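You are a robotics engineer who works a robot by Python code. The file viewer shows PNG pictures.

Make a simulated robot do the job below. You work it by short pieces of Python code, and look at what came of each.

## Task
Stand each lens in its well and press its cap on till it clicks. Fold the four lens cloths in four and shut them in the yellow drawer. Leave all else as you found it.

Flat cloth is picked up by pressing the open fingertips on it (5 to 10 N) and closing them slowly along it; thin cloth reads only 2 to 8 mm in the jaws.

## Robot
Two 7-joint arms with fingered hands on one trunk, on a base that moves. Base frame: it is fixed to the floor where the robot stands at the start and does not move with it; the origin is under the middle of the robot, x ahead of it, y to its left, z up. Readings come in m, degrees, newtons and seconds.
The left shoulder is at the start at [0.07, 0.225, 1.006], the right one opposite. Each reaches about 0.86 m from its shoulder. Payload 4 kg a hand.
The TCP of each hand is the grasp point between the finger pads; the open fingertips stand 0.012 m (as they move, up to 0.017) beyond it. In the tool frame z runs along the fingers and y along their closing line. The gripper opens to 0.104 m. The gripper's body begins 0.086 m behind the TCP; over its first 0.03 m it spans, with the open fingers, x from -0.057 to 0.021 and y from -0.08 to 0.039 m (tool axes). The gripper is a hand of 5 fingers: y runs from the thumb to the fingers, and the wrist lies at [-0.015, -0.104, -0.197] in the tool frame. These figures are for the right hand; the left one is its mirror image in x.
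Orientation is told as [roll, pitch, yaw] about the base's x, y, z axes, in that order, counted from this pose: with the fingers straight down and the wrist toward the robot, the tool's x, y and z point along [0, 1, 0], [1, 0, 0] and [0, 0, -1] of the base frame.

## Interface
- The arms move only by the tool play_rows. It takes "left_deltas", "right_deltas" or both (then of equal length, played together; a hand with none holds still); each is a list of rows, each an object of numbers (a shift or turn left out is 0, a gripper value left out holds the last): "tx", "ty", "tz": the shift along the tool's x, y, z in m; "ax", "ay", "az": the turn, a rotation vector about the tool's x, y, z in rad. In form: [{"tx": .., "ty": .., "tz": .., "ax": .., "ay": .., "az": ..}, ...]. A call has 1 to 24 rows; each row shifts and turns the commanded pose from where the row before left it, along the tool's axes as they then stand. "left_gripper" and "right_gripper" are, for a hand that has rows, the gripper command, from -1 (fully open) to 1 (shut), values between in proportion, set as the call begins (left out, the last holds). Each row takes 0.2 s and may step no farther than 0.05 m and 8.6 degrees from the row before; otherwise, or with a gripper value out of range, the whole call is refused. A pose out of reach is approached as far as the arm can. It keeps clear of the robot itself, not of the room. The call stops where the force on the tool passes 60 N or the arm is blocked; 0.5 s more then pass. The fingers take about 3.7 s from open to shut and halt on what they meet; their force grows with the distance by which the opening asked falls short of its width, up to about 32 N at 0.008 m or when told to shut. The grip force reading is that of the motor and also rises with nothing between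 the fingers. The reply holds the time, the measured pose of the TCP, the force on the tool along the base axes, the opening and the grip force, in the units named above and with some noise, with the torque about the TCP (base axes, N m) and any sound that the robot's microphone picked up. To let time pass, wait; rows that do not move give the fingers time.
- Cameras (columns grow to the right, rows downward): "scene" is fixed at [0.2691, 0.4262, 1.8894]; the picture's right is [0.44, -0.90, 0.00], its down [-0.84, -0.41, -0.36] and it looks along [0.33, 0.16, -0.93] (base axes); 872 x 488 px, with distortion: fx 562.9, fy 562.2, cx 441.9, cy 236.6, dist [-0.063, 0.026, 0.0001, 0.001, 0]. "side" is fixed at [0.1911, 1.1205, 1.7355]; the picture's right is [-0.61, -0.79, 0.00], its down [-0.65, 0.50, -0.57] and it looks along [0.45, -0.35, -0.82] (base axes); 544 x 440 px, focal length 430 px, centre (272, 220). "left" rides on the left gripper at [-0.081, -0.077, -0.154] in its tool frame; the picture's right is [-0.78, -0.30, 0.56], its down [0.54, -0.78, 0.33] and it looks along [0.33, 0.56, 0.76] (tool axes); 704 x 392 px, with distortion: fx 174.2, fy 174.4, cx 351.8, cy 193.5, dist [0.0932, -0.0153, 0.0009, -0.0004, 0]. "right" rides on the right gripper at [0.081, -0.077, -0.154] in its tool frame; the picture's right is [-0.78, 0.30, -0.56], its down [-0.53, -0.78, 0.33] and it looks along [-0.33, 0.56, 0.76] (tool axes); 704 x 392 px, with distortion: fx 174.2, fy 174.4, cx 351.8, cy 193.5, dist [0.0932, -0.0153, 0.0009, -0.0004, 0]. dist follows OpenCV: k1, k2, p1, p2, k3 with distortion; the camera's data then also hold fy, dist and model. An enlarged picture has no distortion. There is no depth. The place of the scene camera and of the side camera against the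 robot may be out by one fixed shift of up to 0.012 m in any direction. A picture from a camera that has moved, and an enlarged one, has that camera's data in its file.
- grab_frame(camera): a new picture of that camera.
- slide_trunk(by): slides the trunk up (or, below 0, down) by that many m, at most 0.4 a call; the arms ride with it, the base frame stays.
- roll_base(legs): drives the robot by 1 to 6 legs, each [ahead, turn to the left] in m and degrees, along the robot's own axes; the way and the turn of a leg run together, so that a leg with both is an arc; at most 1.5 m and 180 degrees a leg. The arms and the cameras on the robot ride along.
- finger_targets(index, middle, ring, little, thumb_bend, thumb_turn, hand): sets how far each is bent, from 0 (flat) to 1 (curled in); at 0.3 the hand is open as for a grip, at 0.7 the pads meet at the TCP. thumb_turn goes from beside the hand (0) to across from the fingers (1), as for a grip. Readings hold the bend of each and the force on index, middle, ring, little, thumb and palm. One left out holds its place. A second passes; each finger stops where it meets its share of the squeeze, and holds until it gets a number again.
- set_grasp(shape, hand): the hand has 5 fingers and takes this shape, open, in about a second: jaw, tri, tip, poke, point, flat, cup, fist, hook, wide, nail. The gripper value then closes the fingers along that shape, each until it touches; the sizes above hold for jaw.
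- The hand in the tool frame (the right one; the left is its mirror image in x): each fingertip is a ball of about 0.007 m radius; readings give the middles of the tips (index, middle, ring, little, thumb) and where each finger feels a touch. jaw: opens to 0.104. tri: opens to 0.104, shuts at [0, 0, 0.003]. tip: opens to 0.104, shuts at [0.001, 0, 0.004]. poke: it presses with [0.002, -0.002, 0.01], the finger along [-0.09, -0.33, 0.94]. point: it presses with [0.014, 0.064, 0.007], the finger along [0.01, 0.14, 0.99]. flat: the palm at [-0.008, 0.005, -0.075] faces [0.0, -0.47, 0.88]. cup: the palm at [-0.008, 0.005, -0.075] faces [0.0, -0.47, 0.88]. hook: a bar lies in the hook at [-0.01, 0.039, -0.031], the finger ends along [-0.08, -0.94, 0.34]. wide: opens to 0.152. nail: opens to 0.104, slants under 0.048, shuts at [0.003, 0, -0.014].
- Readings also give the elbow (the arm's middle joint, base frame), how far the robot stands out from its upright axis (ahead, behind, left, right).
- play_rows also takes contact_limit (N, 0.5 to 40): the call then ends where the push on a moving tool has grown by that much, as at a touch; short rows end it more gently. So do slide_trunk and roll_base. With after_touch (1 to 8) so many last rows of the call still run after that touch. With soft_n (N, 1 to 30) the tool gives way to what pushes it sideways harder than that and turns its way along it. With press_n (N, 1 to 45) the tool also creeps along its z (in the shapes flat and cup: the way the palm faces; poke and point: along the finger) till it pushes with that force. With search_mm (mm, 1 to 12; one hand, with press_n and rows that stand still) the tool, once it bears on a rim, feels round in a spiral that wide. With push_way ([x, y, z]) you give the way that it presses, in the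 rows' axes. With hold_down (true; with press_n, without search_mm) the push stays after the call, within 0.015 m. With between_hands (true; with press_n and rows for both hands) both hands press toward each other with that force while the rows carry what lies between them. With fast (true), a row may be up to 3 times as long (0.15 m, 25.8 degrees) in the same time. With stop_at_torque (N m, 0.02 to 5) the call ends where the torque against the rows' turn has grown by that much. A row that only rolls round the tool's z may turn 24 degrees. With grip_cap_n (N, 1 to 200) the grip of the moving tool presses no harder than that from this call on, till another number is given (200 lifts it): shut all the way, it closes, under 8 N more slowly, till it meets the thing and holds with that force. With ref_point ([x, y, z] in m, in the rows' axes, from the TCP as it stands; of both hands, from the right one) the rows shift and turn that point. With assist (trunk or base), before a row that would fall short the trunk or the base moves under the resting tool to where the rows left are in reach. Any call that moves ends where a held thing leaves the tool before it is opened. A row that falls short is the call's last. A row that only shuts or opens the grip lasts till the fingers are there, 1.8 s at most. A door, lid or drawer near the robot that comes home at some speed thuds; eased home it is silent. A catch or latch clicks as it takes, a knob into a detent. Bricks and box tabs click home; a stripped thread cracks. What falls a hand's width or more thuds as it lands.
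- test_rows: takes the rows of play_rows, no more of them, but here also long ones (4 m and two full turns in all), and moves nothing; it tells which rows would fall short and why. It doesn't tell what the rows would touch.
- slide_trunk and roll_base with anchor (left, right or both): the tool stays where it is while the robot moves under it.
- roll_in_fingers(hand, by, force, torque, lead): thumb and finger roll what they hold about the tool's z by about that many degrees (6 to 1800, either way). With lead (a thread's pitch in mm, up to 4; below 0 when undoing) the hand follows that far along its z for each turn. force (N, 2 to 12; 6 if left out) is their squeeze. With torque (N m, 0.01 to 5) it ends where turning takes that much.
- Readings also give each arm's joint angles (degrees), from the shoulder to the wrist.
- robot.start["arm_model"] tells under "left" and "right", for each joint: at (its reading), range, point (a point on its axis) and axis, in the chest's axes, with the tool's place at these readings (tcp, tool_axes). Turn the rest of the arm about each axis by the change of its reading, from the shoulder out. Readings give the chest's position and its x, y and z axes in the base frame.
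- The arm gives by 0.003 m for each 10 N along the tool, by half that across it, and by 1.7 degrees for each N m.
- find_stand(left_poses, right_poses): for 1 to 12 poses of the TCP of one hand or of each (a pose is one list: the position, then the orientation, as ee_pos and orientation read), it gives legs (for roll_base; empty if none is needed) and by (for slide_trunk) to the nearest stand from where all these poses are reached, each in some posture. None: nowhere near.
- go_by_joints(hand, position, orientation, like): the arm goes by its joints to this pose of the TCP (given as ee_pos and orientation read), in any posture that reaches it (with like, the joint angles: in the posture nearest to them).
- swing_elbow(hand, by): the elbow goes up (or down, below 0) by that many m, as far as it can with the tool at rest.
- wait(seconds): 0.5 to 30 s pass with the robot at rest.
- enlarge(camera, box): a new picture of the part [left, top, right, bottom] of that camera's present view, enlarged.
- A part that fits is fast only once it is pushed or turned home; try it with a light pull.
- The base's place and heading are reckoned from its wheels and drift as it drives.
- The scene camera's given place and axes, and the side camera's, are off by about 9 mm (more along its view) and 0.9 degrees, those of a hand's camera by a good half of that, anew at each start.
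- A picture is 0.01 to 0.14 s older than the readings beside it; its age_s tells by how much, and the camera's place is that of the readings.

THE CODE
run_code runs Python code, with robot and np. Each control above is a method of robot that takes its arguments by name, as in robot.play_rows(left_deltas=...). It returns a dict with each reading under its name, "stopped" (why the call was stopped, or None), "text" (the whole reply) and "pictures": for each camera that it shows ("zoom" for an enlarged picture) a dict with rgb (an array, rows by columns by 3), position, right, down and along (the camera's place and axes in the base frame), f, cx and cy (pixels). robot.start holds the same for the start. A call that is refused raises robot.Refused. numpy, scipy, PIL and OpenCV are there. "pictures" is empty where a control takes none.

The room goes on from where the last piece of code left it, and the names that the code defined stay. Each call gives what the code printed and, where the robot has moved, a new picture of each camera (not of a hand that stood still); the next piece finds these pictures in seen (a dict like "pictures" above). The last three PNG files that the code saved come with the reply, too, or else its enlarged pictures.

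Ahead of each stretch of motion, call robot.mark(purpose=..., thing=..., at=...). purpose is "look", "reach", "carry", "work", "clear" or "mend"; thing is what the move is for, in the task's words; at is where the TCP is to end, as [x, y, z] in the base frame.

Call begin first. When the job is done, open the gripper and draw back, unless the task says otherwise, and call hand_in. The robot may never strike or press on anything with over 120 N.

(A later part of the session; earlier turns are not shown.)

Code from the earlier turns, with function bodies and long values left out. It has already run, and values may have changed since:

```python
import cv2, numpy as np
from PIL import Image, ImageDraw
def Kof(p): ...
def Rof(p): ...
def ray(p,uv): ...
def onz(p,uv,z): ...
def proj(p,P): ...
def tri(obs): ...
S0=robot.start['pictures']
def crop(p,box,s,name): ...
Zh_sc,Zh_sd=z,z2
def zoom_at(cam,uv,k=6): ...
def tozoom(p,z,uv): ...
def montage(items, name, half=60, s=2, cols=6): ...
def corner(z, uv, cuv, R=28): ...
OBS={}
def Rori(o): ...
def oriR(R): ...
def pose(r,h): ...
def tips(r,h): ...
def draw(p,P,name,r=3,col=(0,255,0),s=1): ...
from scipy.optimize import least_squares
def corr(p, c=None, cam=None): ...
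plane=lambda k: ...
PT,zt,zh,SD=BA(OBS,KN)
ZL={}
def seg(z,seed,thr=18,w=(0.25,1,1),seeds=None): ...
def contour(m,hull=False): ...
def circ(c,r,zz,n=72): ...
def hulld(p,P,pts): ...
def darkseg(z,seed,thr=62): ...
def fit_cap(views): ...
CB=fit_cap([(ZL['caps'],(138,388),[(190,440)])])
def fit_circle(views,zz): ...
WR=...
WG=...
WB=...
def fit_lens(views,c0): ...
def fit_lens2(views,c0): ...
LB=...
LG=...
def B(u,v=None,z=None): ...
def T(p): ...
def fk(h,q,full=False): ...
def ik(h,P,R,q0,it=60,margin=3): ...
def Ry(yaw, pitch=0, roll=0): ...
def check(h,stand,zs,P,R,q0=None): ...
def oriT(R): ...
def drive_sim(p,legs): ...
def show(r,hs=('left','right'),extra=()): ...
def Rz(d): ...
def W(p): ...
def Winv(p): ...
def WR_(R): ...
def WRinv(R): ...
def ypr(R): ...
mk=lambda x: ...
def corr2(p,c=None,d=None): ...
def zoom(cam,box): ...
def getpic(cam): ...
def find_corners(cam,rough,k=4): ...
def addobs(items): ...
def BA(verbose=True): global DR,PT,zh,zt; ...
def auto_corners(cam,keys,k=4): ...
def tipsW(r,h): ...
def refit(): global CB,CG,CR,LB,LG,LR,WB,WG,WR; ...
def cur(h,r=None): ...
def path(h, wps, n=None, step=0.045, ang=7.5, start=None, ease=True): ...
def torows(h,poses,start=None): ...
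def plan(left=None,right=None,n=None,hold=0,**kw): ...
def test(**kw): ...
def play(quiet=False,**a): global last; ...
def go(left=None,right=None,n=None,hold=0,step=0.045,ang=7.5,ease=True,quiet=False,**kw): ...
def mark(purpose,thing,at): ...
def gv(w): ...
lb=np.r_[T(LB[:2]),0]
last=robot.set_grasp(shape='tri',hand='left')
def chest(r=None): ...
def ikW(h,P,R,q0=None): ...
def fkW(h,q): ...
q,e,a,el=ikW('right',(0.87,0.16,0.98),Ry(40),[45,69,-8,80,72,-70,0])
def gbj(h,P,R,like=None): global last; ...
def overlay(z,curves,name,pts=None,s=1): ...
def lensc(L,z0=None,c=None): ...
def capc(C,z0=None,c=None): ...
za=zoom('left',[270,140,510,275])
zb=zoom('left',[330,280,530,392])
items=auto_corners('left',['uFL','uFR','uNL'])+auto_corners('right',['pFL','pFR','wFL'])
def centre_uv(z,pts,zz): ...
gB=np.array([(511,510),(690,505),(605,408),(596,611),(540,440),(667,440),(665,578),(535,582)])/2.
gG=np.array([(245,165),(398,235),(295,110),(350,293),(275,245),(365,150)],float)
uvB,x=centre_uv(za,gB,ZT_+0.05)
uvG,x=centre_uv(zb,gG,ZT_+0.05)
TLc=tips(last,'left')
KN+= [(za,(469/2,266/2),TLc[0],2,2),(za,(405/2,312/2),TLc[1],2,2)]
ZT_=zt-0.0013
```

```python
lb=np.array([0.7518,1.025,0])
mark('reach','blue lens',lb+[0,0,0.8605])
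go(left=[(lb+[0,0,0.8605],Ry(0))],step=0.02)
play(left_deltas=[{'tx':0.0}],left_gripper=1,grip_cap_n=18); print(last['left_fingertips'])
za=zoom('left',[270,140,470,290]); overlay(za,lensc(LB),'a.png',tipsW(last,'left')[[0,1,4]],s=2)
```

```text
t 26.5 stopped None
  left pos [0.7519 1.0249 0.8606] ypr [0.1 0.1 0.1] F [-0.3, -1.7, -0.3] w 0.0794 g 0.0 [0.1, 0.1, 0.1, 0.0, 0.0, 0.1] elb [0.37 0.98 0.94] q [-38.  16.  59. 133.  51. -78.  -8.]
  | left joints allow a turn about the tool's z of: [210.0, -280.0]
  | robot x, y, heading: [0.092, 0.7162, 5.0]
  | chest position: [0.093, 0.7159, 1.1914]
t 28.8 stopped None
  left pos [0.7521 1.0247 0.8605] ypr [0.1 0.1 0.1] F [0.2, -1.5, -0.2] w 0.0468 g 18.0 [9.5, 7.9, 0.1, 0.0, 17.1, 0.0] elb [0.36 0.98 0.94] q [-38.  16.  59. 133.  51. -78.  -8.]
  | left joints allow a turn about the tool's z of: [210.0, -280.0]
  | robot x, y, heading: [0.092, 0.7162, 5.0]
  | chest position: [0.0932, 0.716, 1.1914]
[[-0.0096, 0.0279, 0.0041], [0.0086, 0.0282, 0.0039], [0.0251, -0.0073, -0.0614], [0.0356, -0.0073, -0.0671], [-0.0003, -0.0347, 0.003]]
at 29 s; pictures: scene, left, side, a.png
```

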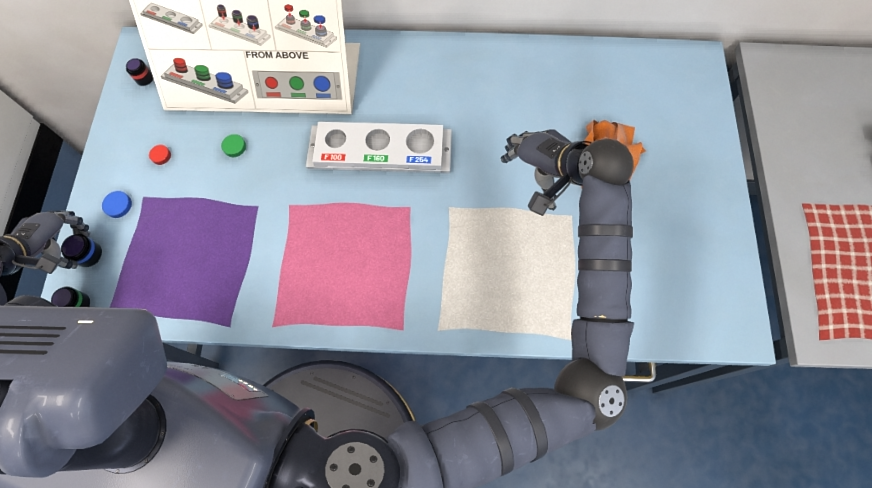

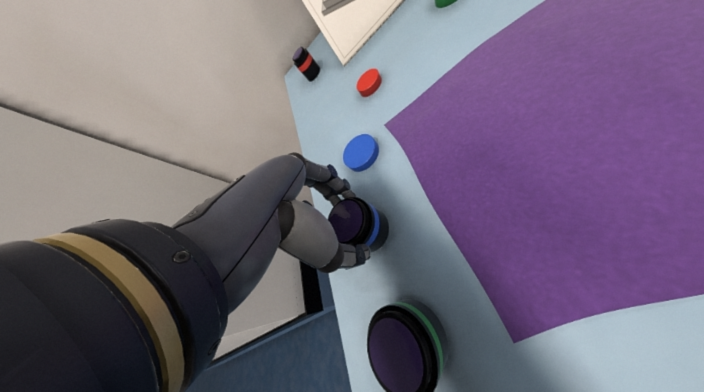

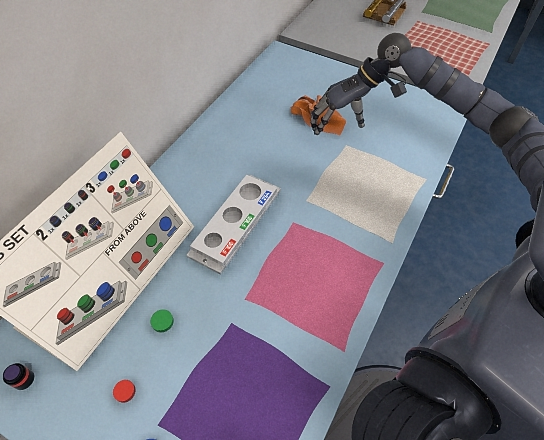

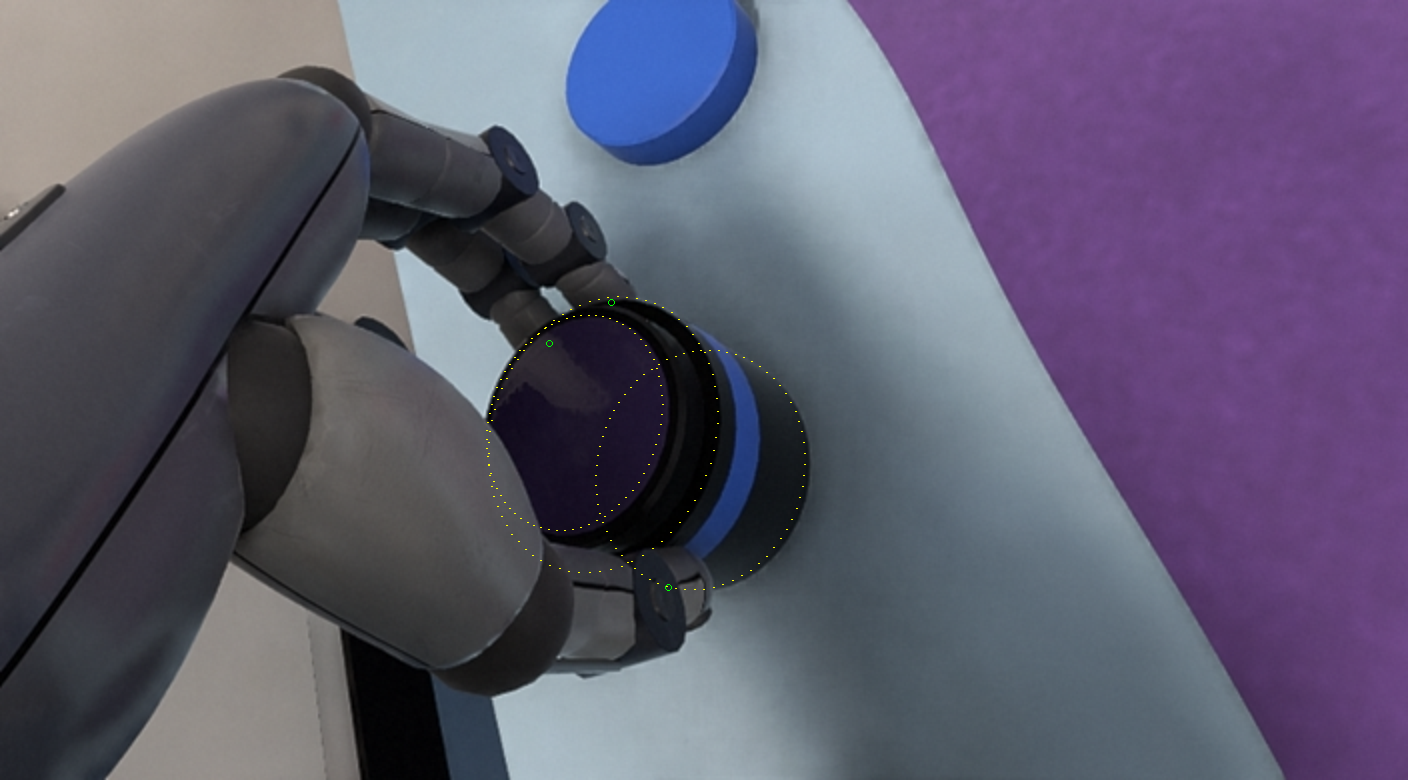

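```python
wb=np.r_[T(WB[:2]),0]; wg=np.r_[T(WG[:2]),0]; wr=np.r_[T(WR[:2]),0]
GH=0.8605-ZT_   # TCP above the lens's foot
mark('carry','blue lens',wb+[0,0,0.835+GH])
a=plan(left=[(lb+[0.004,-0.002,0.895],Ry(0)),((0.86,0.80,0.94),Ry(-12)),(wb+[-0.012,0.03,0.925],Ry(-33)),(wb+[0,0,zh+GH+0.006],Ry(-35))])
t=robot.test_rows(**a)['text']; print(len(a['left_deltas']),t)
if t.startswith('every'):
    play(**a); print(last['left_fingertips'])
    def held(L,gh,off=(0,0)):
        p,R=cur('left'); c=B(p+R@[off[0],off[1],gh]); return c
    c=held(LB,GH)
    cv=lensc(LB,c[2],c)+[circ(w,w[2],zh) for w in (WB,WG,WR)]
    za=zoom('left',[290,150,470,280]); overlay(za,cv,'a.png',s=2)
    zr=zoom_at('right',proj(corr2(getpic('right')),np.r_[WB[:2],zh+0.01]),6); overlay(zr,cv,'b.png',s=2)
    zs=zoom_at('side',proj(corr(S0['side']),np.r_[WB[:2],zh+0.01]),6); overlay(zs,cv,'c.png',s=2)
```

```text
18 every row is in reach
left fingertips at the last pose, as now bent (base frame): [[0.806, 0.702, 0.894], [0.81, 0.72, 0.894], [0.78, 0.743, 0.959], [0.782, 0.754, 0.965], [0.747, 0.725, 0.895]]
t 32.9 stopped None
  left pos [1.0113 0.3657 0.8978] ypr [-35.4  -0.1   0.1] F [-0.6, -1.1, -1.5] w 0.0459 g 18.0 [9.3, 8.3, 0.0, 0.0, 17.8, 0.0] elb [0.78 0.7  1.04] q [ 61.  -3. -51.  58.  26. -70.  28.]
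  | left joints allow a turn about the tool's z of: [60.0, -50.0]
  | robot x, y, heading: [0.0919, 0.7162, 5.0]
  | chest position: [0.0936, 0.7159, 1.1914]
[[-0.0096, 0.0279, 0.0041], [0.0086, 0.0282, 0.0039], [0.0251, -0.0047, -0.0655], [0.0368, -0.0062, -0.0707], [0.0015, -0.0353, 0.0033]]
at 33 s; pictures: scene, left, side, a.png, b.png, c.png
```

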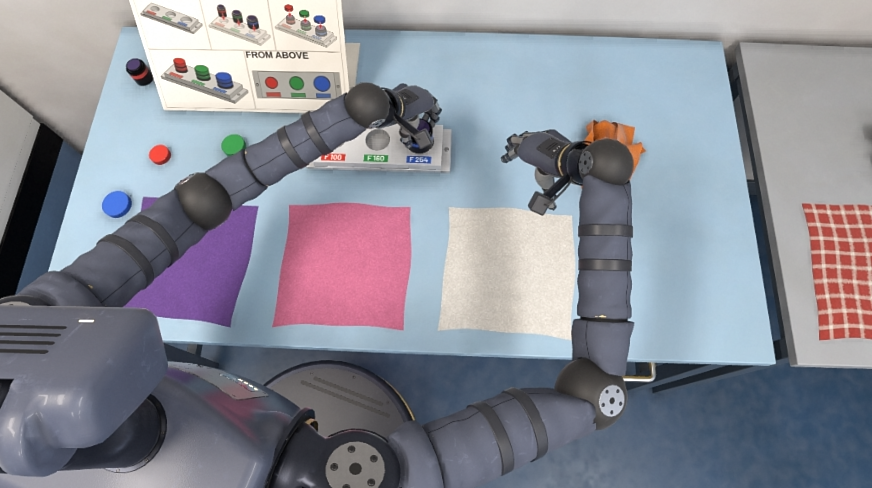

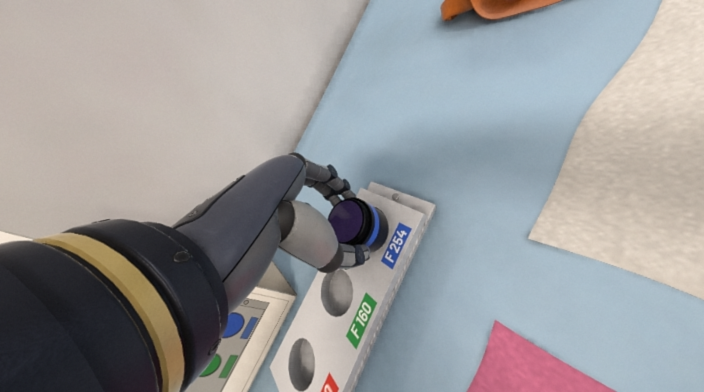

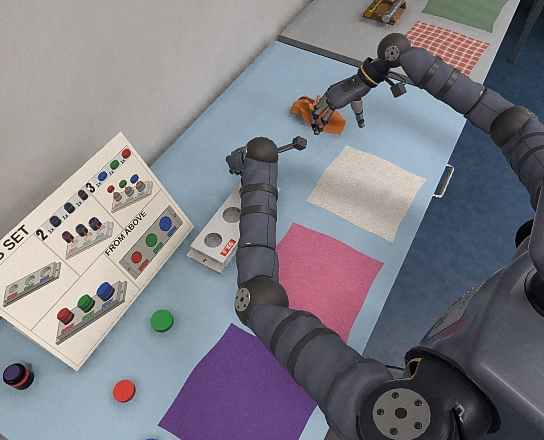

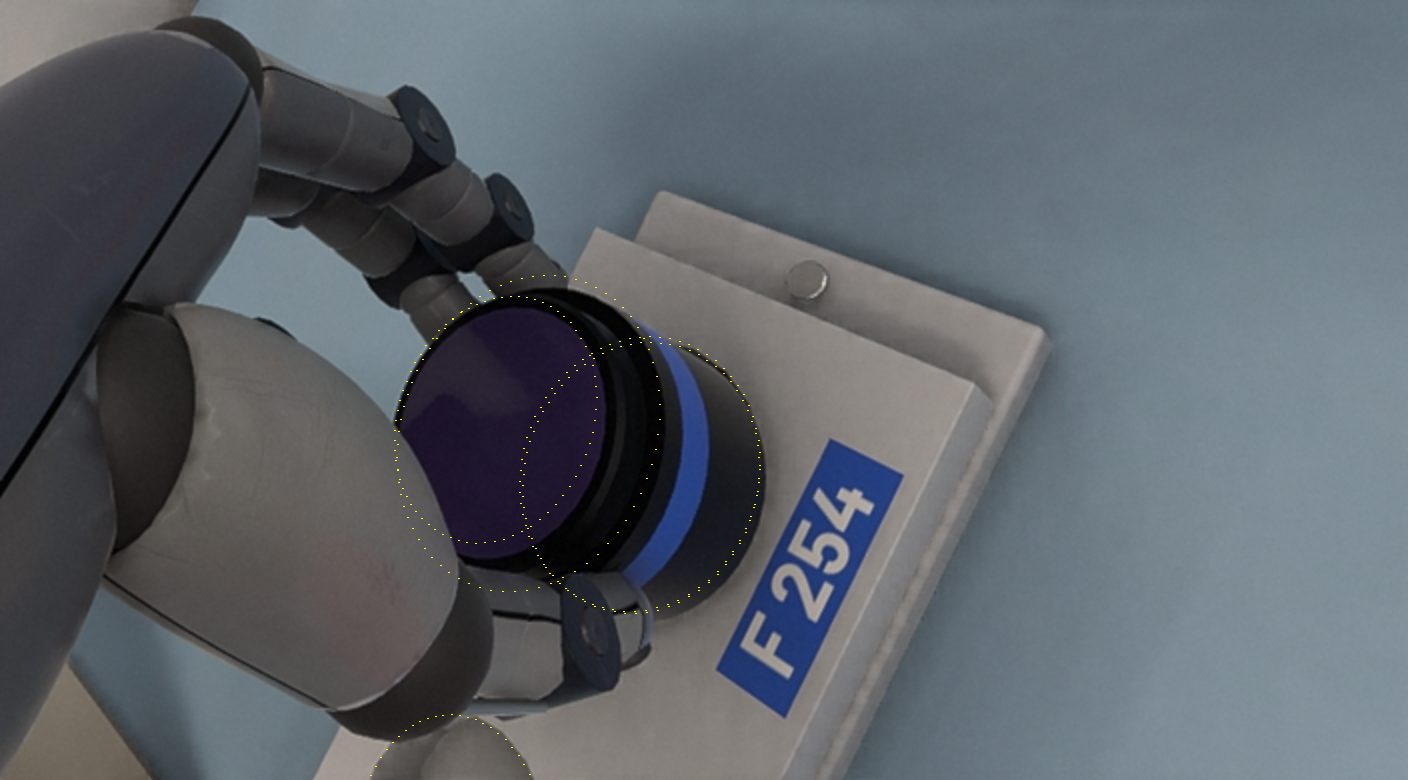

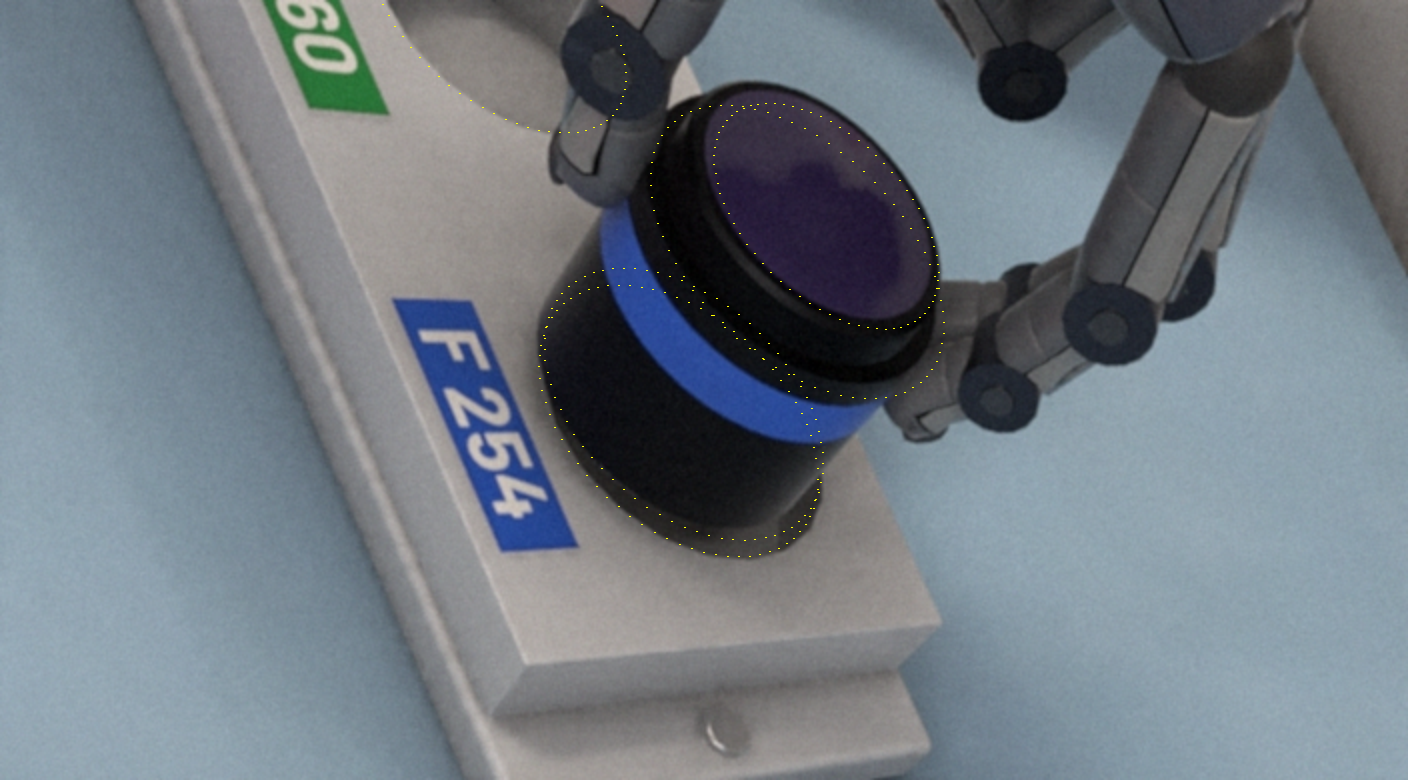

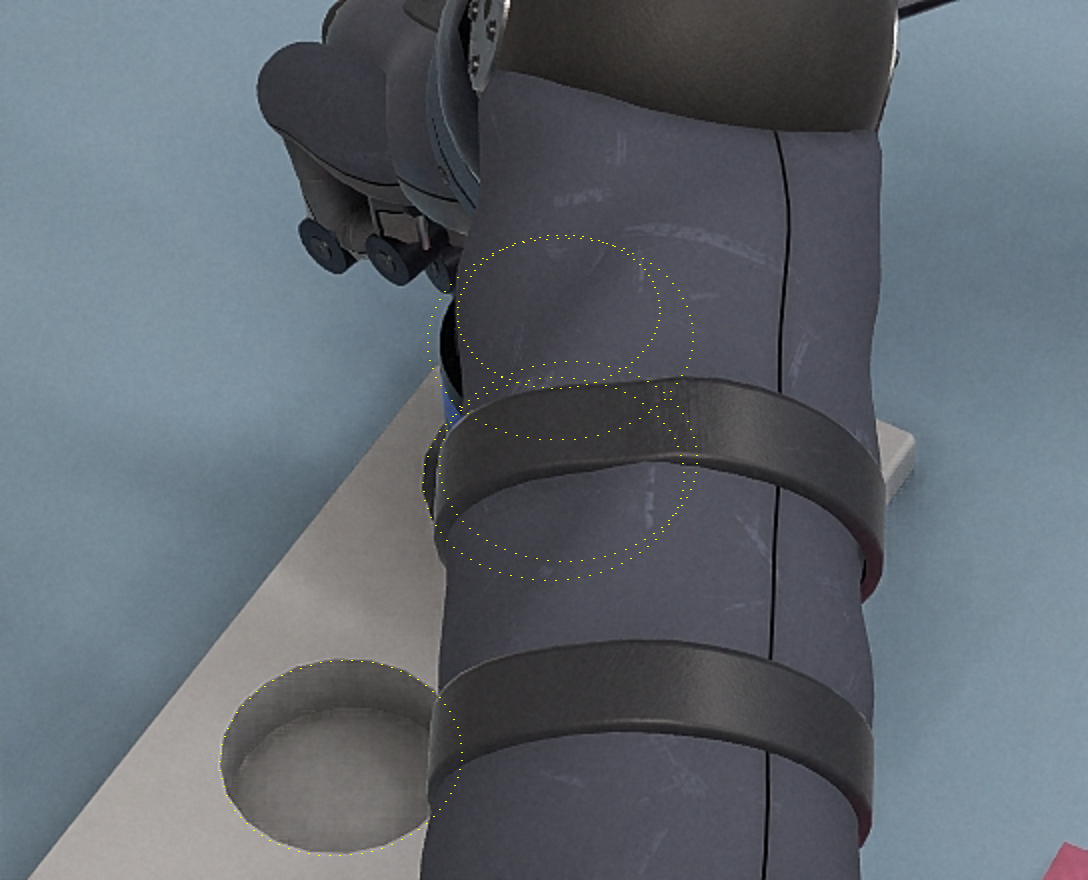

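```python
h2=lambda *a:np.array(a,float)/2-0.25
addobs([(za,h2(597,228),'hFR left'),(za,h2(975,381),'hNR left'),(zr,h2(526,664),'hNR right'),(zr,h2(942,622),'hFR right')])
for k,s_,l_,r_ in zip(('hbTL','hbTR','hbBR','hbBL'),((567.5,273),(685,276.5),(684,311),(566,307)),((715,669),(831,438),(904,474),(786,718)),((471,301),(579,546),(501,551),(393,298))):
    addobs([(Zh_sc,s_,k+' scene'),(za,h2(*l_),k+' left'),(zr,h2(*r_),k+' right')])
BA(); ZT_=zt-0.0013
import io,contextlib
with contextlib.redirect_stdout(io.StringIO()): refit()
for k in ('hFR','hNR','hbTL','hbTR'):
    print(k,[(z['cam'],(proj(corr2(z),PT[k])-uv).round(1)) for z,uv in list(OBS[k].values())[-2:]])
def circ3(c,ax,r,n=90):
    ax=ax/np.linalg.norm(ax); e1=np.cross(ax,[0,1,0]); e1/=np.linalg.norm(e1); e2=np.cross(ax,e1); a=np.linspace(0,2*np.pi,n,endpoint=False)
    return c+r*(np.outer(np.cos(a),e1)+np.outer(np.sin(a),e2))
def fit_cyl(obs,c0,tilt=0.03):
    # obs: (pic, height on the axis, radius, pixel points)
    def res(x):
        ax=np.array([x[3],x[4],1.]); ax/=np.linalg.norm(ax)
        return np.r_[np.concatenate([hulld(corr2(z),circ3(x[:3]+ax*hh,ax,rr),np.array(pts,float))-0.5 for z,hh,rr,pts in obs]),x[3:]/tilt,(x[2]-c0[2])/0.002]
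    s=least_squares(res,np.r_[c0,0,0]+1e-4,x_scale=[.001]*3+[.02]*2,diff_step=None,loss='soft_l1'); print('foot',T(s.x[:3]),'tilt',np.degrees(T(s.x[3:5])),'rms',np.sqrt((s.fun**2).mean())); return s.x
x=fit_cyl([(za,LB[2],LB[3],h2((520,307),(607,415),(485,559),(570,330),(580,500),(440,340),(402,420))),(za,0,LB[4],h2((765,480),(740,385),(725,580))),
(zr,LB[2],LB[3],h2((706,150),(755,90),(932,265),(880,321),(870,150),(760,260))),(zr,0,LB[4],h2((545,340),(600,455),(730,527),(780,510)))],held(LB,GH))
p,R=cur('left'); print('well',T(WB[:2]),'tcp',p,'in tool',R.T@(T(x[:3])-p))
```

```text
rms 0.5359913242847247 [('knleft', -2.5)]
scene [-0.0017 -0.0003  0.0233  0.0088 -0.0004 -0.0157] [0.0022 0.0031 0.0011 0.0028 0.0018 0.0018]
side [-0.0025  0.002  -0.01   -0.0079  0.0024  0.0021] [0.0029 0.0023 0.0013 0.002  0.0023 0.002 ]
left [ 0.0017  0.0034 -0.0045  0.0009 -0.0061 -0.0021] [0.0005 0.0005 0.0008 0.0017 0.0013 0.0009]
right [ 0.0022  0.0016 -0.0005  0.0002 -0.0035  0.0034] [0.0008 0.0008 0.0009 0.0019 0.0023 0.0016]
zt 0.8223957456995221 0.0008360602628679353 zh 0.8514854041042741 {0: array([0., 0., 0., 0.]), 1: array([0.015 , 0.0051, 0.0007, 0.387 ]), 2: array([ 0.0169,  0.0054, -0.    ,  0.3536])}
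hFR [('left', array([-0.1, -0.3])), ('right', array([-1.3,  0.3]))]
hNR [('left', array([-0. ,  0.3])), ('right', array([-0.8,  0. ]))]
hbTL [('left', array([-0.3,  0.1])), ('right', array([-0.9, -0.8]))]
hbTR [('left', array([-0.8, -0. ])), ('right', array([-1.2,  0.6]))]
foot [1.0102 0.3685 0.8587] tilt [-1.2185 -0.8268] rms 2.3534300141353217
well [1.0151 0.3675] tcp [1.0117 0.3664 0.8978] in tool [ 0.0008 -0.0023  0.0391]
at 33 s; pictures: none, as the robot has not moved
```

```python
p,R=cur('left'); d=np.r_[T(WB[:2])-T(x[:3])[:2],0]
mark('carry','blue lens',p+d+[0,0,-0.024])
a=torows('left',[(p+d+[0,0,-0.002],R)]+[(p+d+[0,0,-z],R) for z in (0.005,0.009,0.013,0.017,0.021,0.024,0.027)])
play(left_deltas=a,contact_limit=7); print(last['left_fingertips'])
```

```text
t 34.8 stopped None
  left pos [1.0169 0.3657 0.8728] ypr [-35.3  -0.    0. ] F [-0.6, -2.1, -1.2] w 0.0459 g 18.1 [9.4, 8.3, 0.1, 0.1, 18.2, 0.0] elb [0.79 0.71 1.05] q [ 63.  -1. -59.  54.  32. -64.  31.]
  | left joints allow a turn about the tool's z of: [50.0, -50.0]
  | robot x, y, heading: [0.092, 0.7162, 5.0]
  | chest position: [0.0929, 0.7157, 1.1918]
[[-0.0096, 0.0279, 0.0041], [0.0086, 0.0282, 0.0039], [0.0251, -0.0047, -0.0655], [0.0368, -0.0062, -0.0707], [0.0015, -0.0353, 0.0033]]
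at 35 s; pictures: scene, left, side
```

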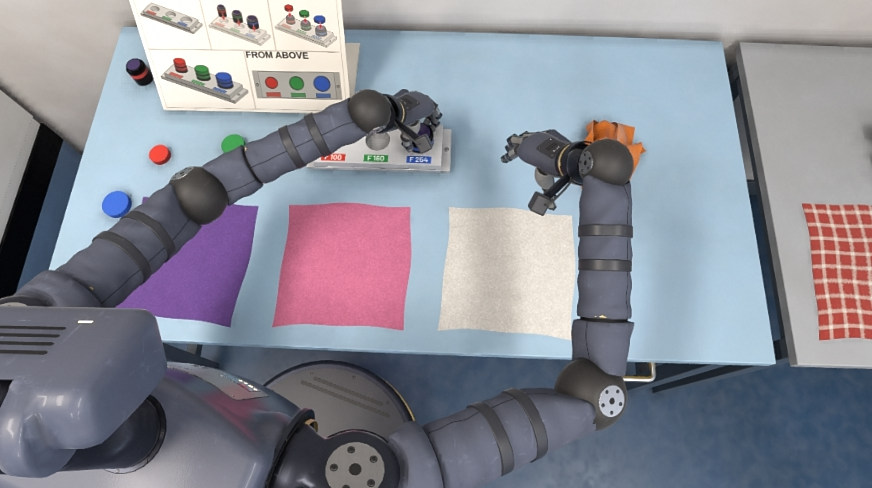

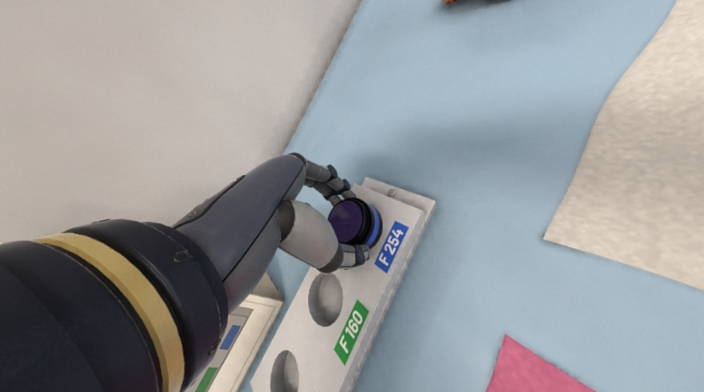

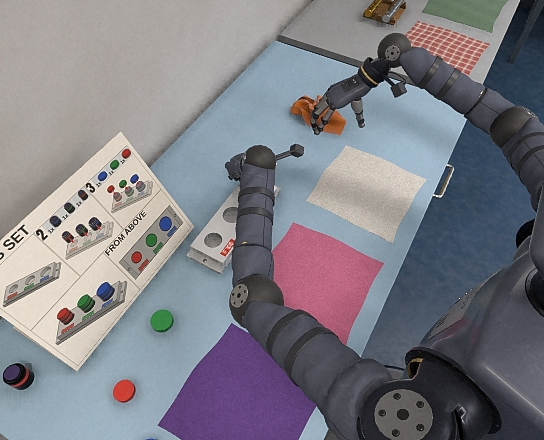

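```python
play(left_deltas=[{'tx':0.0}]*3,press_n=5); print(last['left_fingertips'])
zr=zoom_at('right',proj(corr2(getpic('right')),np.r_[WB[:2],zh+0.01]),6)
```

```text
t 35.6 stopped None
  left pos [1.017  0.3656 0.8725] ypr [-35.3   0.1   0. ] F [-1.0, -1.7, 2.0] w 0.0459 g 17.9 [9.3, 8.5, 0.1, 0.0, 18.7, 0.1] elb [0.79 0.71 1.05] q [ 63.  -1. -59.  54.  32. -64.  31.]
  | left joints allow a turn about the tool's z of: [50.0, -50.0]
  | robot x, y, heading: [0.0919, 0.7162, 5.0]
  | chest position: [0.0926, 0.7158, 1.1917]
[[-0.0096, 0.0279, 0.0041], [0.0099, 0.0278, 0.0043], [0.0251, -0.0047, -0.0655], [0.0368, -0.0062, -0.0707], [0.0015, -0.0353, 0.0033]]
at 36 s; pictures: scene, side, 141_zoom.png
```

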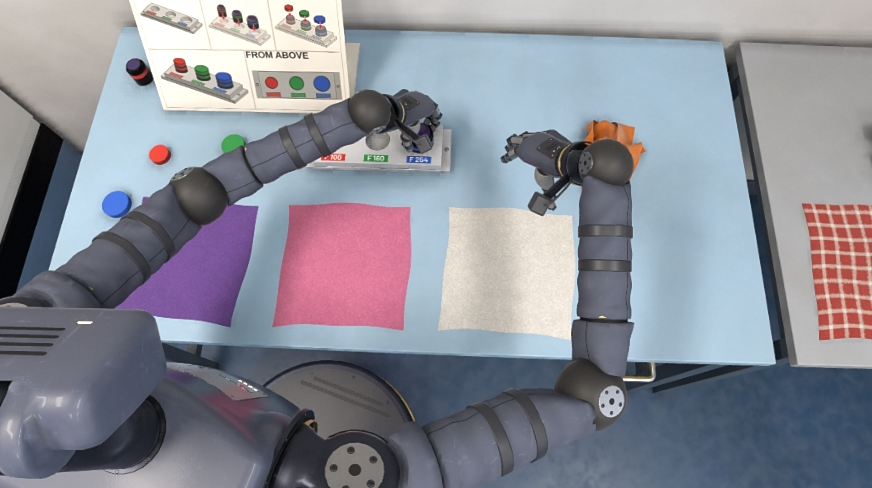

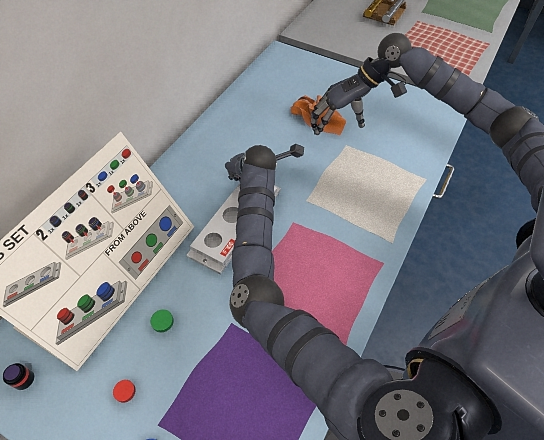

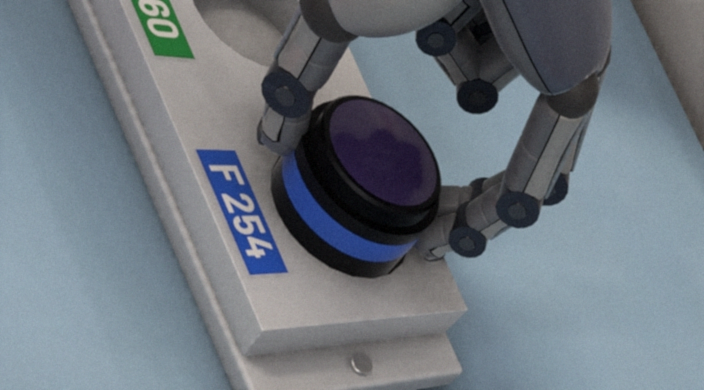

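```python
FLOOR=0.8335
lg=np.r_[(T(LG[:2])+T(PT['lG'])[:2])/2,0]; print(lg)
p,R=cur('left')
for y in (-15,-25,-35):
    test(left=[(p+[0,0,0.03],R),(p+[-0.03,0.06,0.065],R),((0.78,0.85,0.95),Ry(y)),(lg+[0.008,-0.008,0.915],Ry(y)),(lg+[0,0,0.895],Ry(y)),(lg+[0,0,0.858],Ry(y))])
    print(ikW('left',lg+[0,0,0.86],Ry(y),[-38,16,59,133,51,-78,-8]))
```

```text
[0.6468 1.0193 0.    ]
{'left_deltas': 20} left hand would fall short: row 12, 13, 14, 15, 16, 17, 18 (row 12: joint 4 at its end (1 is at the shoulder); short by 0.045 m and 2.0 degrees; another posture of the arm reaches the last pose; with assist the robot looks for a place from which the rows are in reach)
left fingertips at the last pose, as now bent (base frame): [[0.224, 1.177, 0.851], [0.221, 1.196, 0.851], [0.187, 1.207, 0.92], [0.184, 1.218, 0.926], [0.16, 1.179, 0.852]]
(array([-42.051 ,   0.0216,  75.0034, 135.5597,  70.4864, -86.5854, -40.4769]), np.float64(2.237726045655905e-16), np.float64(7.867652145554277e-15), array([0.3077, 0.9033, 0.9432]))
{'left_deltas': 20} left hand would fall short: row 12, 13, 14, 15, 16, 17, 18 (row 12: joint 4 at its end (1 is at the shoulder); short by 0.03 m and 1.0 degrees; another posture of the arm reaches the last pose; with assist the robot looks for a place from which the rows are in reach)
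left fingertips at the last pose, as now bent (base frame): [[0.222, 1.172, 0.851], [0.223, 1.191, 0.851], [0.191, 1.208, 0.92], [0.19, 1.22, 0.926], [0.159, 1.185, 0.852]]
(array([-43.4154,   3.7519,  74.4226, 132.4604,  75.9903, -88.8579, -47.9171]), np.float64(1.8619006149354548e-16), np.float64(1.2814878226095034e-14), array([0.3099, 0.925 , 0.9497]))
{'left_deltas': 20} left hand would fall short: row 13, 14, 15, 16, 17, 18 (row 13: joint 4 at its end (1 is at the shoulder); short by 0.042 m and 0.0 degrees; another posture of the arm reaches the last pose; with assist the robot looks for a place from which the rows are in reach)
left fingertips at the last pose, as now bent (base frame): [[0.22, 1.167, 0.851], [0.224, 1.186, 0.851], [0.195, 1.208, 0.92], [0.197, 1.22, 0.926], [0.161, 1.191, 0.852]]
(array([-44.8779,   7.6793,  73.3334, 129.4632,  80.8052, -91.1258, -55.0309]), np.float64(1.0007415106216802e-16), np.float64(3.3144136285381664e-14), array([0.3135, 0.9472, 0.9577]))
at 36 s; pictures: scene, side
```

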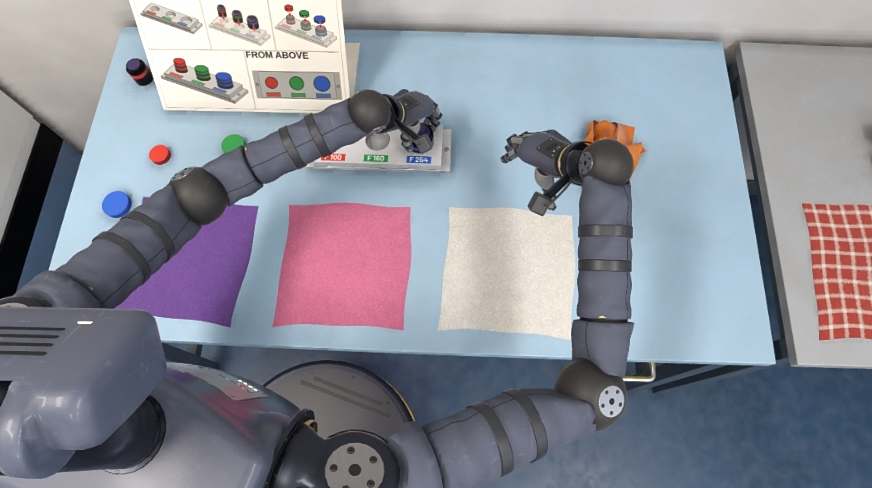

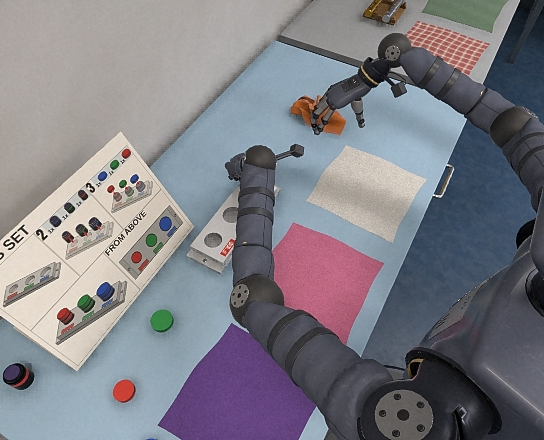

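```python
Y=-32
wps=[(p+[0,0,0.03],R),(p+[-0.03,0.06,0.055],R),((0.83,0.86,0.915),Ry(Y)),((0.72,1.0,0.905),Ry(Y)),(lg+[0,0,0.895],Ry(Y))]
a=plan(left=wps); t=robot.test_rows(**a)['text']; print(len(a['left_deltas']),t)
if t.startswith('every'):
    mark('clear','blue lens',p+[0,0,0.03])
    play(left_deltas=[{'tx':0.0}],left_gripper=gv(0.072))
    mark('reach','green lens',lg+[0,0,0.8585])
    go(left=wps); print(last['left_fingertips'])
    za=zoom('left',[290,150,470,290]); overlay(za,lensc(LG,c=B(lg)),'a.png',tipsW(last,'left')[[0,1,4]],s=2)
```

```text
20 every row is in reach
left fingertips at the last pose, as now bent (base frame): [[0.221, 1.169, 0.888], [0.224, 1.188, 0.888], [0.195, 1.208, 0.957], [0.196, 1.22, 0.963], [0.161, 1.189, 0.889]]
t 38.0 stopped None
  left pos [1.0171 0.3653 0.8734] ypr [-35.3  -0.    0. ] F [-0.3, -1.7, -1.5] w 0.0725 g 0.0 [0.0, 0.1, 0.1, 0.1, 0.1, 0.0] elb [0.79 0.71 1.05] q [ 63.  -1. -59.  54.  32. -64.  31.]
  | left joints allow a turn about the tool's z of: [50.0, -50.0]
  | robot x, y, heading: [0.092, 0.7162, 5.0]
  | chest position: [0.0932, 0.7157, 1.1917]
t 42.5 stopped None
  left pos [0.6451 1.0191 0.8907] ypr [-32.    0.1  -0.2] F [-0.4, -1.3, -1.2] w 0.0725 g 0.1 [0.1, 0.0, 0.0, 0.0, 0.0, 0.0] elb [0.43 1.09 1.37] q [  39.  138. -110.  133.   28.   17.   36.]
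  | left joints allow a turn about the tool's z of: [200.0, -20.0]
  | robot x, y, heading: [0.092, 0.7162, 5.0]
  | chest position: [0.0932, 0.7161, 1.1912]
[[-0.0081, 0.0436, 0.0033], [0.0083, 0.0431, 0.0034], [0.0254, -0.0074, -0.0552], [0.0357, -0.0078, -0.0621], [0.0009, -0.0443, 0.0028]]
at 42 s; pictures: scene, left, side, a.png
```

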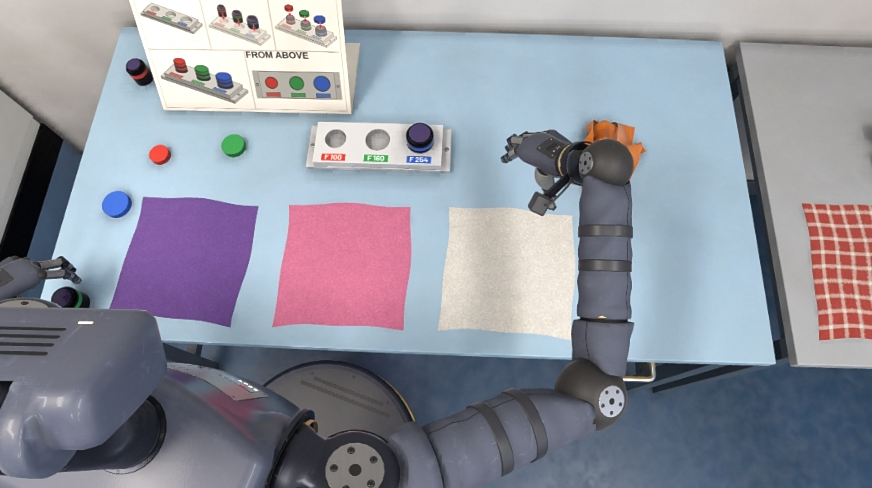

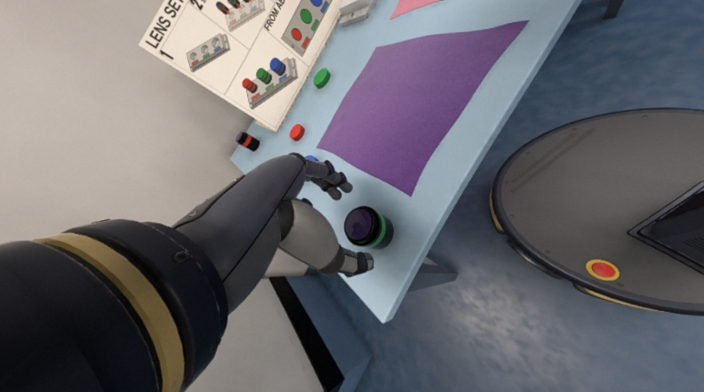

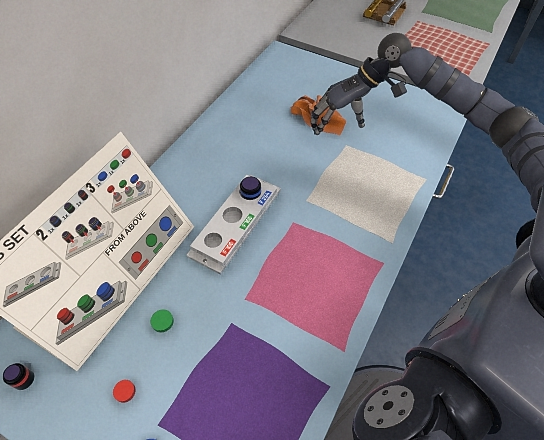

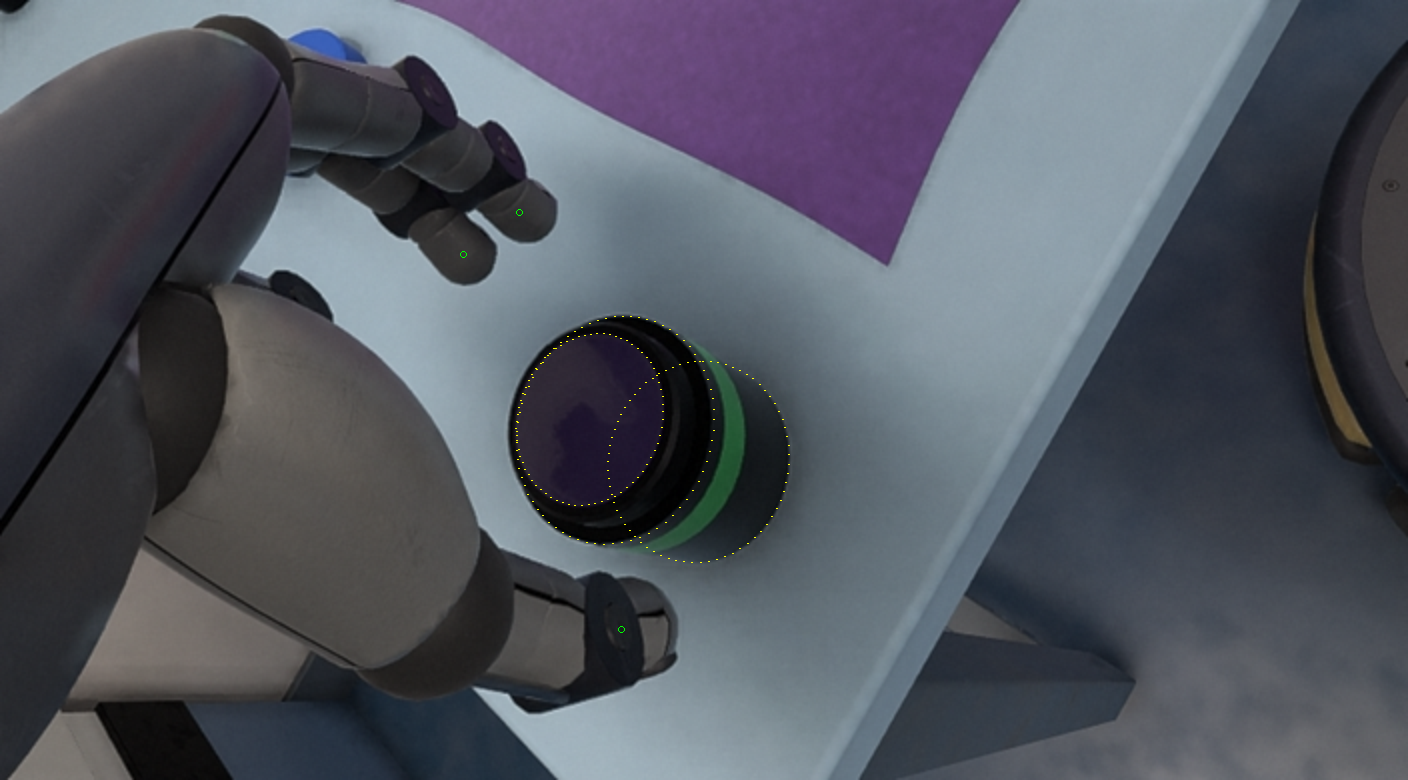

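```python
zg=0.860
a=plan(left=[(lg+[0,0,zg],Ry(Y))],step=0.02); t=robot.test_rows(**a)['text']; print(t)
if t.startswith('every'):
    play(**a)
    play(left_deltas=[{'tx':0.0}],left_gripper=1,grip_cap_n=18); print(last['left_fingertips'])
    GH=cur('left')[0][2]-ZT_
    wg=np.r_[T(WG[:2]),0]
    ft=np.array(last['left_fingertips']); off=np.array([0.0005,(ft[:2,1].mean()+ft[4,1])/2+0.001,0]); print(off)
    tg=wg-Ry(-30)@off
    wps=[(lg+[0.01,0,0.885],Ry(Y)),((0.74,0.99,0.905),Ry(Y)),((0.85,0.84,0.915),Ry(-30)),(tg+[-0.012,0.03,0.915],Ry(-30)),(tg+[0,0,zh+GH+0.006],Ry(-30))]
    test(left=wps)
```

```text
every row is in reach
left fingertips at the last pose, as now bent (base frame): [[0.237, 1.167, 0.855], [0.24, 1.185, 0.855], [0.193, 1.209, 0.914], [0.194, 1.22, 0.921], [0.152, 1.191, 0.857]]
t 43.5 stopped None
  left pos [0.6468 1.0193 0.8594] ypr [-31.9  -0.3   0. ] F [0.8, -1.4, -1.6] w 0.0725 g 0.0 [0.1, 0.0, 0.0, 0.1, 0.0, 0.0] elb [0.43 1.11 1.34] q [  45.  134. -115.  130.   28.   13.   33.]
  | left joints allow a turn about the tool's z of: [210.0, -30.0]
  | robot x, y, heading: [0.0919, 0.7162, 5.0]
  | chest position: [0.0931, 0.7159, 1.1912]
t 45.4 stopped None
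  left pos [0.6471 1.0197 0.8588] ypr [-32.   -0.3  -0. ] F [0.0, -1.2, -1.8] w 0.0406 g 18.3 [7.8, 8.4, 0.0, 0.0, 16.5, 0.0] elb [0.43 1.11 1.34] q [  46.  134. -115.  130.   28.   13.   33.]
  | left joints allow a turn about the tool's z of: [210.0, -30.0]
  | robot x, y, heading: [0.092, 0.7162, 5.0]
  | chest position: [0.0931, 0.716, 1.1912]
[[-0.0094, 0.0259, 0.0046], [0.0089, 0.0262, 0.0042], [0.0253, -0.007, -0.0601], [0.0362, -0.0077, -0.066], [0.0003, -0.0298, 0.0039]]
[ 0.0005 -0.0009  0.    ]
{'left_deltas': 18} every row is in reach
left fingertips at the last pose, as now bent (base frame): [[0.776, 0.789, 0.894], [0.779, 0.807, 0.894], [0.748, 0.828, 0.958], [0.749, 0.839, 0.963], [0.722, 0.806, 0.894]]
at 45 s; pictures: scene, left, side
```

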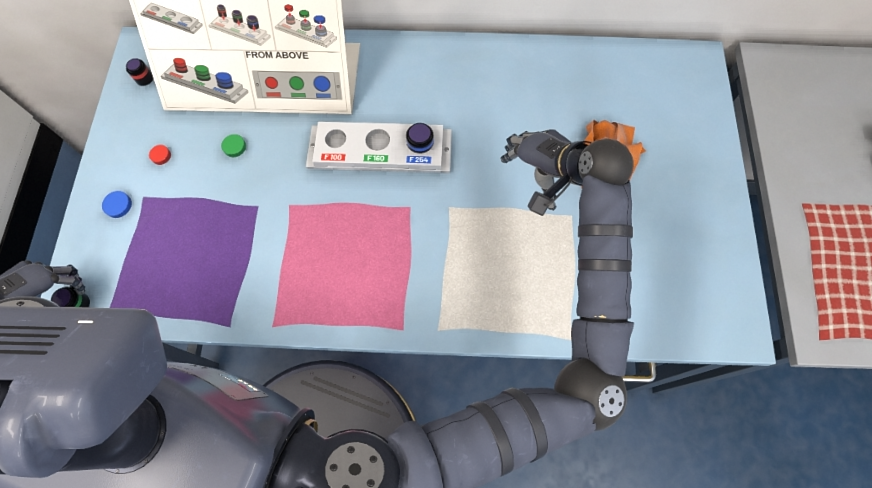

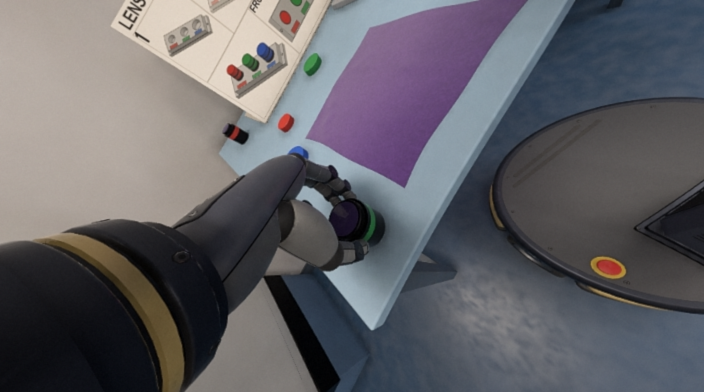

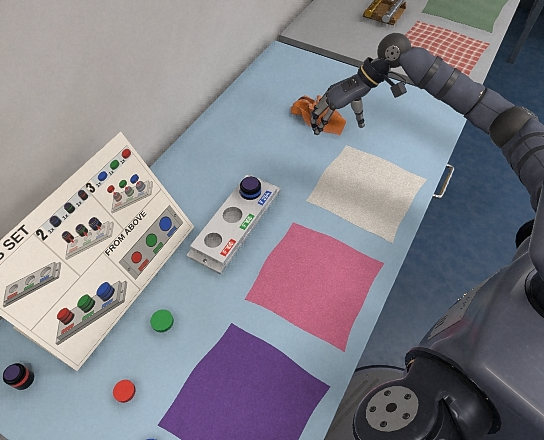

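```python
import re,ast
def predicted(a):
    t=robot.test_rows(**a)['text']; out={}
    for h in('left','right'):
        m=re.search(h+r' fingertips at the last pose.*?: (\[\[.*?\]\])',t)
        if m and h+'_deltas' in a: out[h]=W(np.array(ast.literal_eval(m.group(1))))
    return t,out
def aim(left=None,right=None,**kw):
    # plan, then take out the offset between the commanded and the measured pose
    H={h:list(w) for h,w in(('left',left),('right',right)) if w is not None}
    a=plan(**H,**kw); N=len(next(iter(a.values())))
    if N>24: raise ValueError('too many rows %d'%N)
    t,o=predicted(a)
    for h in H:
        Rl=[R for _,R in H[h] if R is not None]; R=Rl[-1] if Rl else cur(h)[1]
        e=(np.array(H[h][-1][0])+np.array(last[h+'_fingertips'])@R.T-o[h]).mean(0)
        if np.linalg.norm(e)>0.015: print('large offset',h,e); e*=0
        m=len(H[h]); H[h]=[(np.array(p,float)+e*(i+1)/m,R_) for i,(p,R_) in enumerate(H[h])]
    a=plan(**H,**kw); t=robot.test_rows(**a)['text']
    return a,t.startswith('every'),t.split('\n')[0] if t.startswith('every') else '\n'.join(l for l in t.split('\n') if 'fingertips' not in l)
def go(left=None,right=None,n=None,hold=0,step=0.045,ang=7.5,ease=True,quiet=False,force=False,**kw):
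    a,ok,t=aim(left,right,n=n,hold=hold,step=step,ang=ang,ease=ease)
    if not ok and not force: raise RuntimeError(t)
    return play(quiet=quiet,**a,**kw)
def show(r,hs=('left','right')):
    print('t',r['t'],'stopped',r['stopped'])
    for h in hs:
        print(' ',h,'pos',W(r[h+'_ee_pos']),'ypr',ypr(WR_(Rori(r[h+'_orientation']))).round(1),'F',r[h+'_contact_force'],'w',r[h+'_grip_width'],'g',r[h+'_gripper_force'],r[h+'_finger forces'],'elb',W(r[h+'_elbow']).round(2),'q',np.round(r[h+'_joint angles']))
    for l in r['text'].split('\n'):
        if not l.startswith(('left_','right_','t:','chest','trunk travel','stands out','robot x','left joints','right joints')): print('  |',l)
mark('carry','green lens',tg+[0,0,FLOOR+GH])
go(left=wps); print(last['left_fingertips'],tg)
def look_in(L,Wl,GH,off,box=(290,150,470,280)):
    global za,zr
    c=held(L,GH,off[:2]); cv=lensc(L,c[2],c)+[circ(Wl,Wl[2],zh)]
    za=zoom('left',box); overlay(za,cv,'a.png',s=2)
    zr=zoom_at('right',proj(corr2(getpic('right')),np.r_[Wl[:2],zh+0.02]),6); overlay(zr,cv,'b.png',s=2)
    print('foot by model',T(c),'well',T(Wl[:2]))
look_in(LG,WG,GH,off)
```

```text
t 49.5 stopped None
  left pos [1.0153 0.4543 0.895 ] ypr [-30.    0.2  -0. ] F [0.3, -2.4, -3.3] w 0.0394 g 18.1 [8.8, 9.1, 0.0, 0.0, 17.9, 0.1] elb [0.79 0.79 1.02] q [ 56.  12. -53.  77.  28. -75.  35.]
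[[-0.0094, 0.0259, 0.0046], [0.0089, 0.0262, 0.0042], [0.0254, -0.0039, -0.0671], [0.0378, -0.0065, -0.0694], [0.0003, -0.0298, 0.0039]] [1.0153 0.4549 0.    ]
foot by model [1.0149 0.4551 0.8573] well [1.0147 0.4558]
at 49 s; pictures: scene, left, side, a.png, b.png
```

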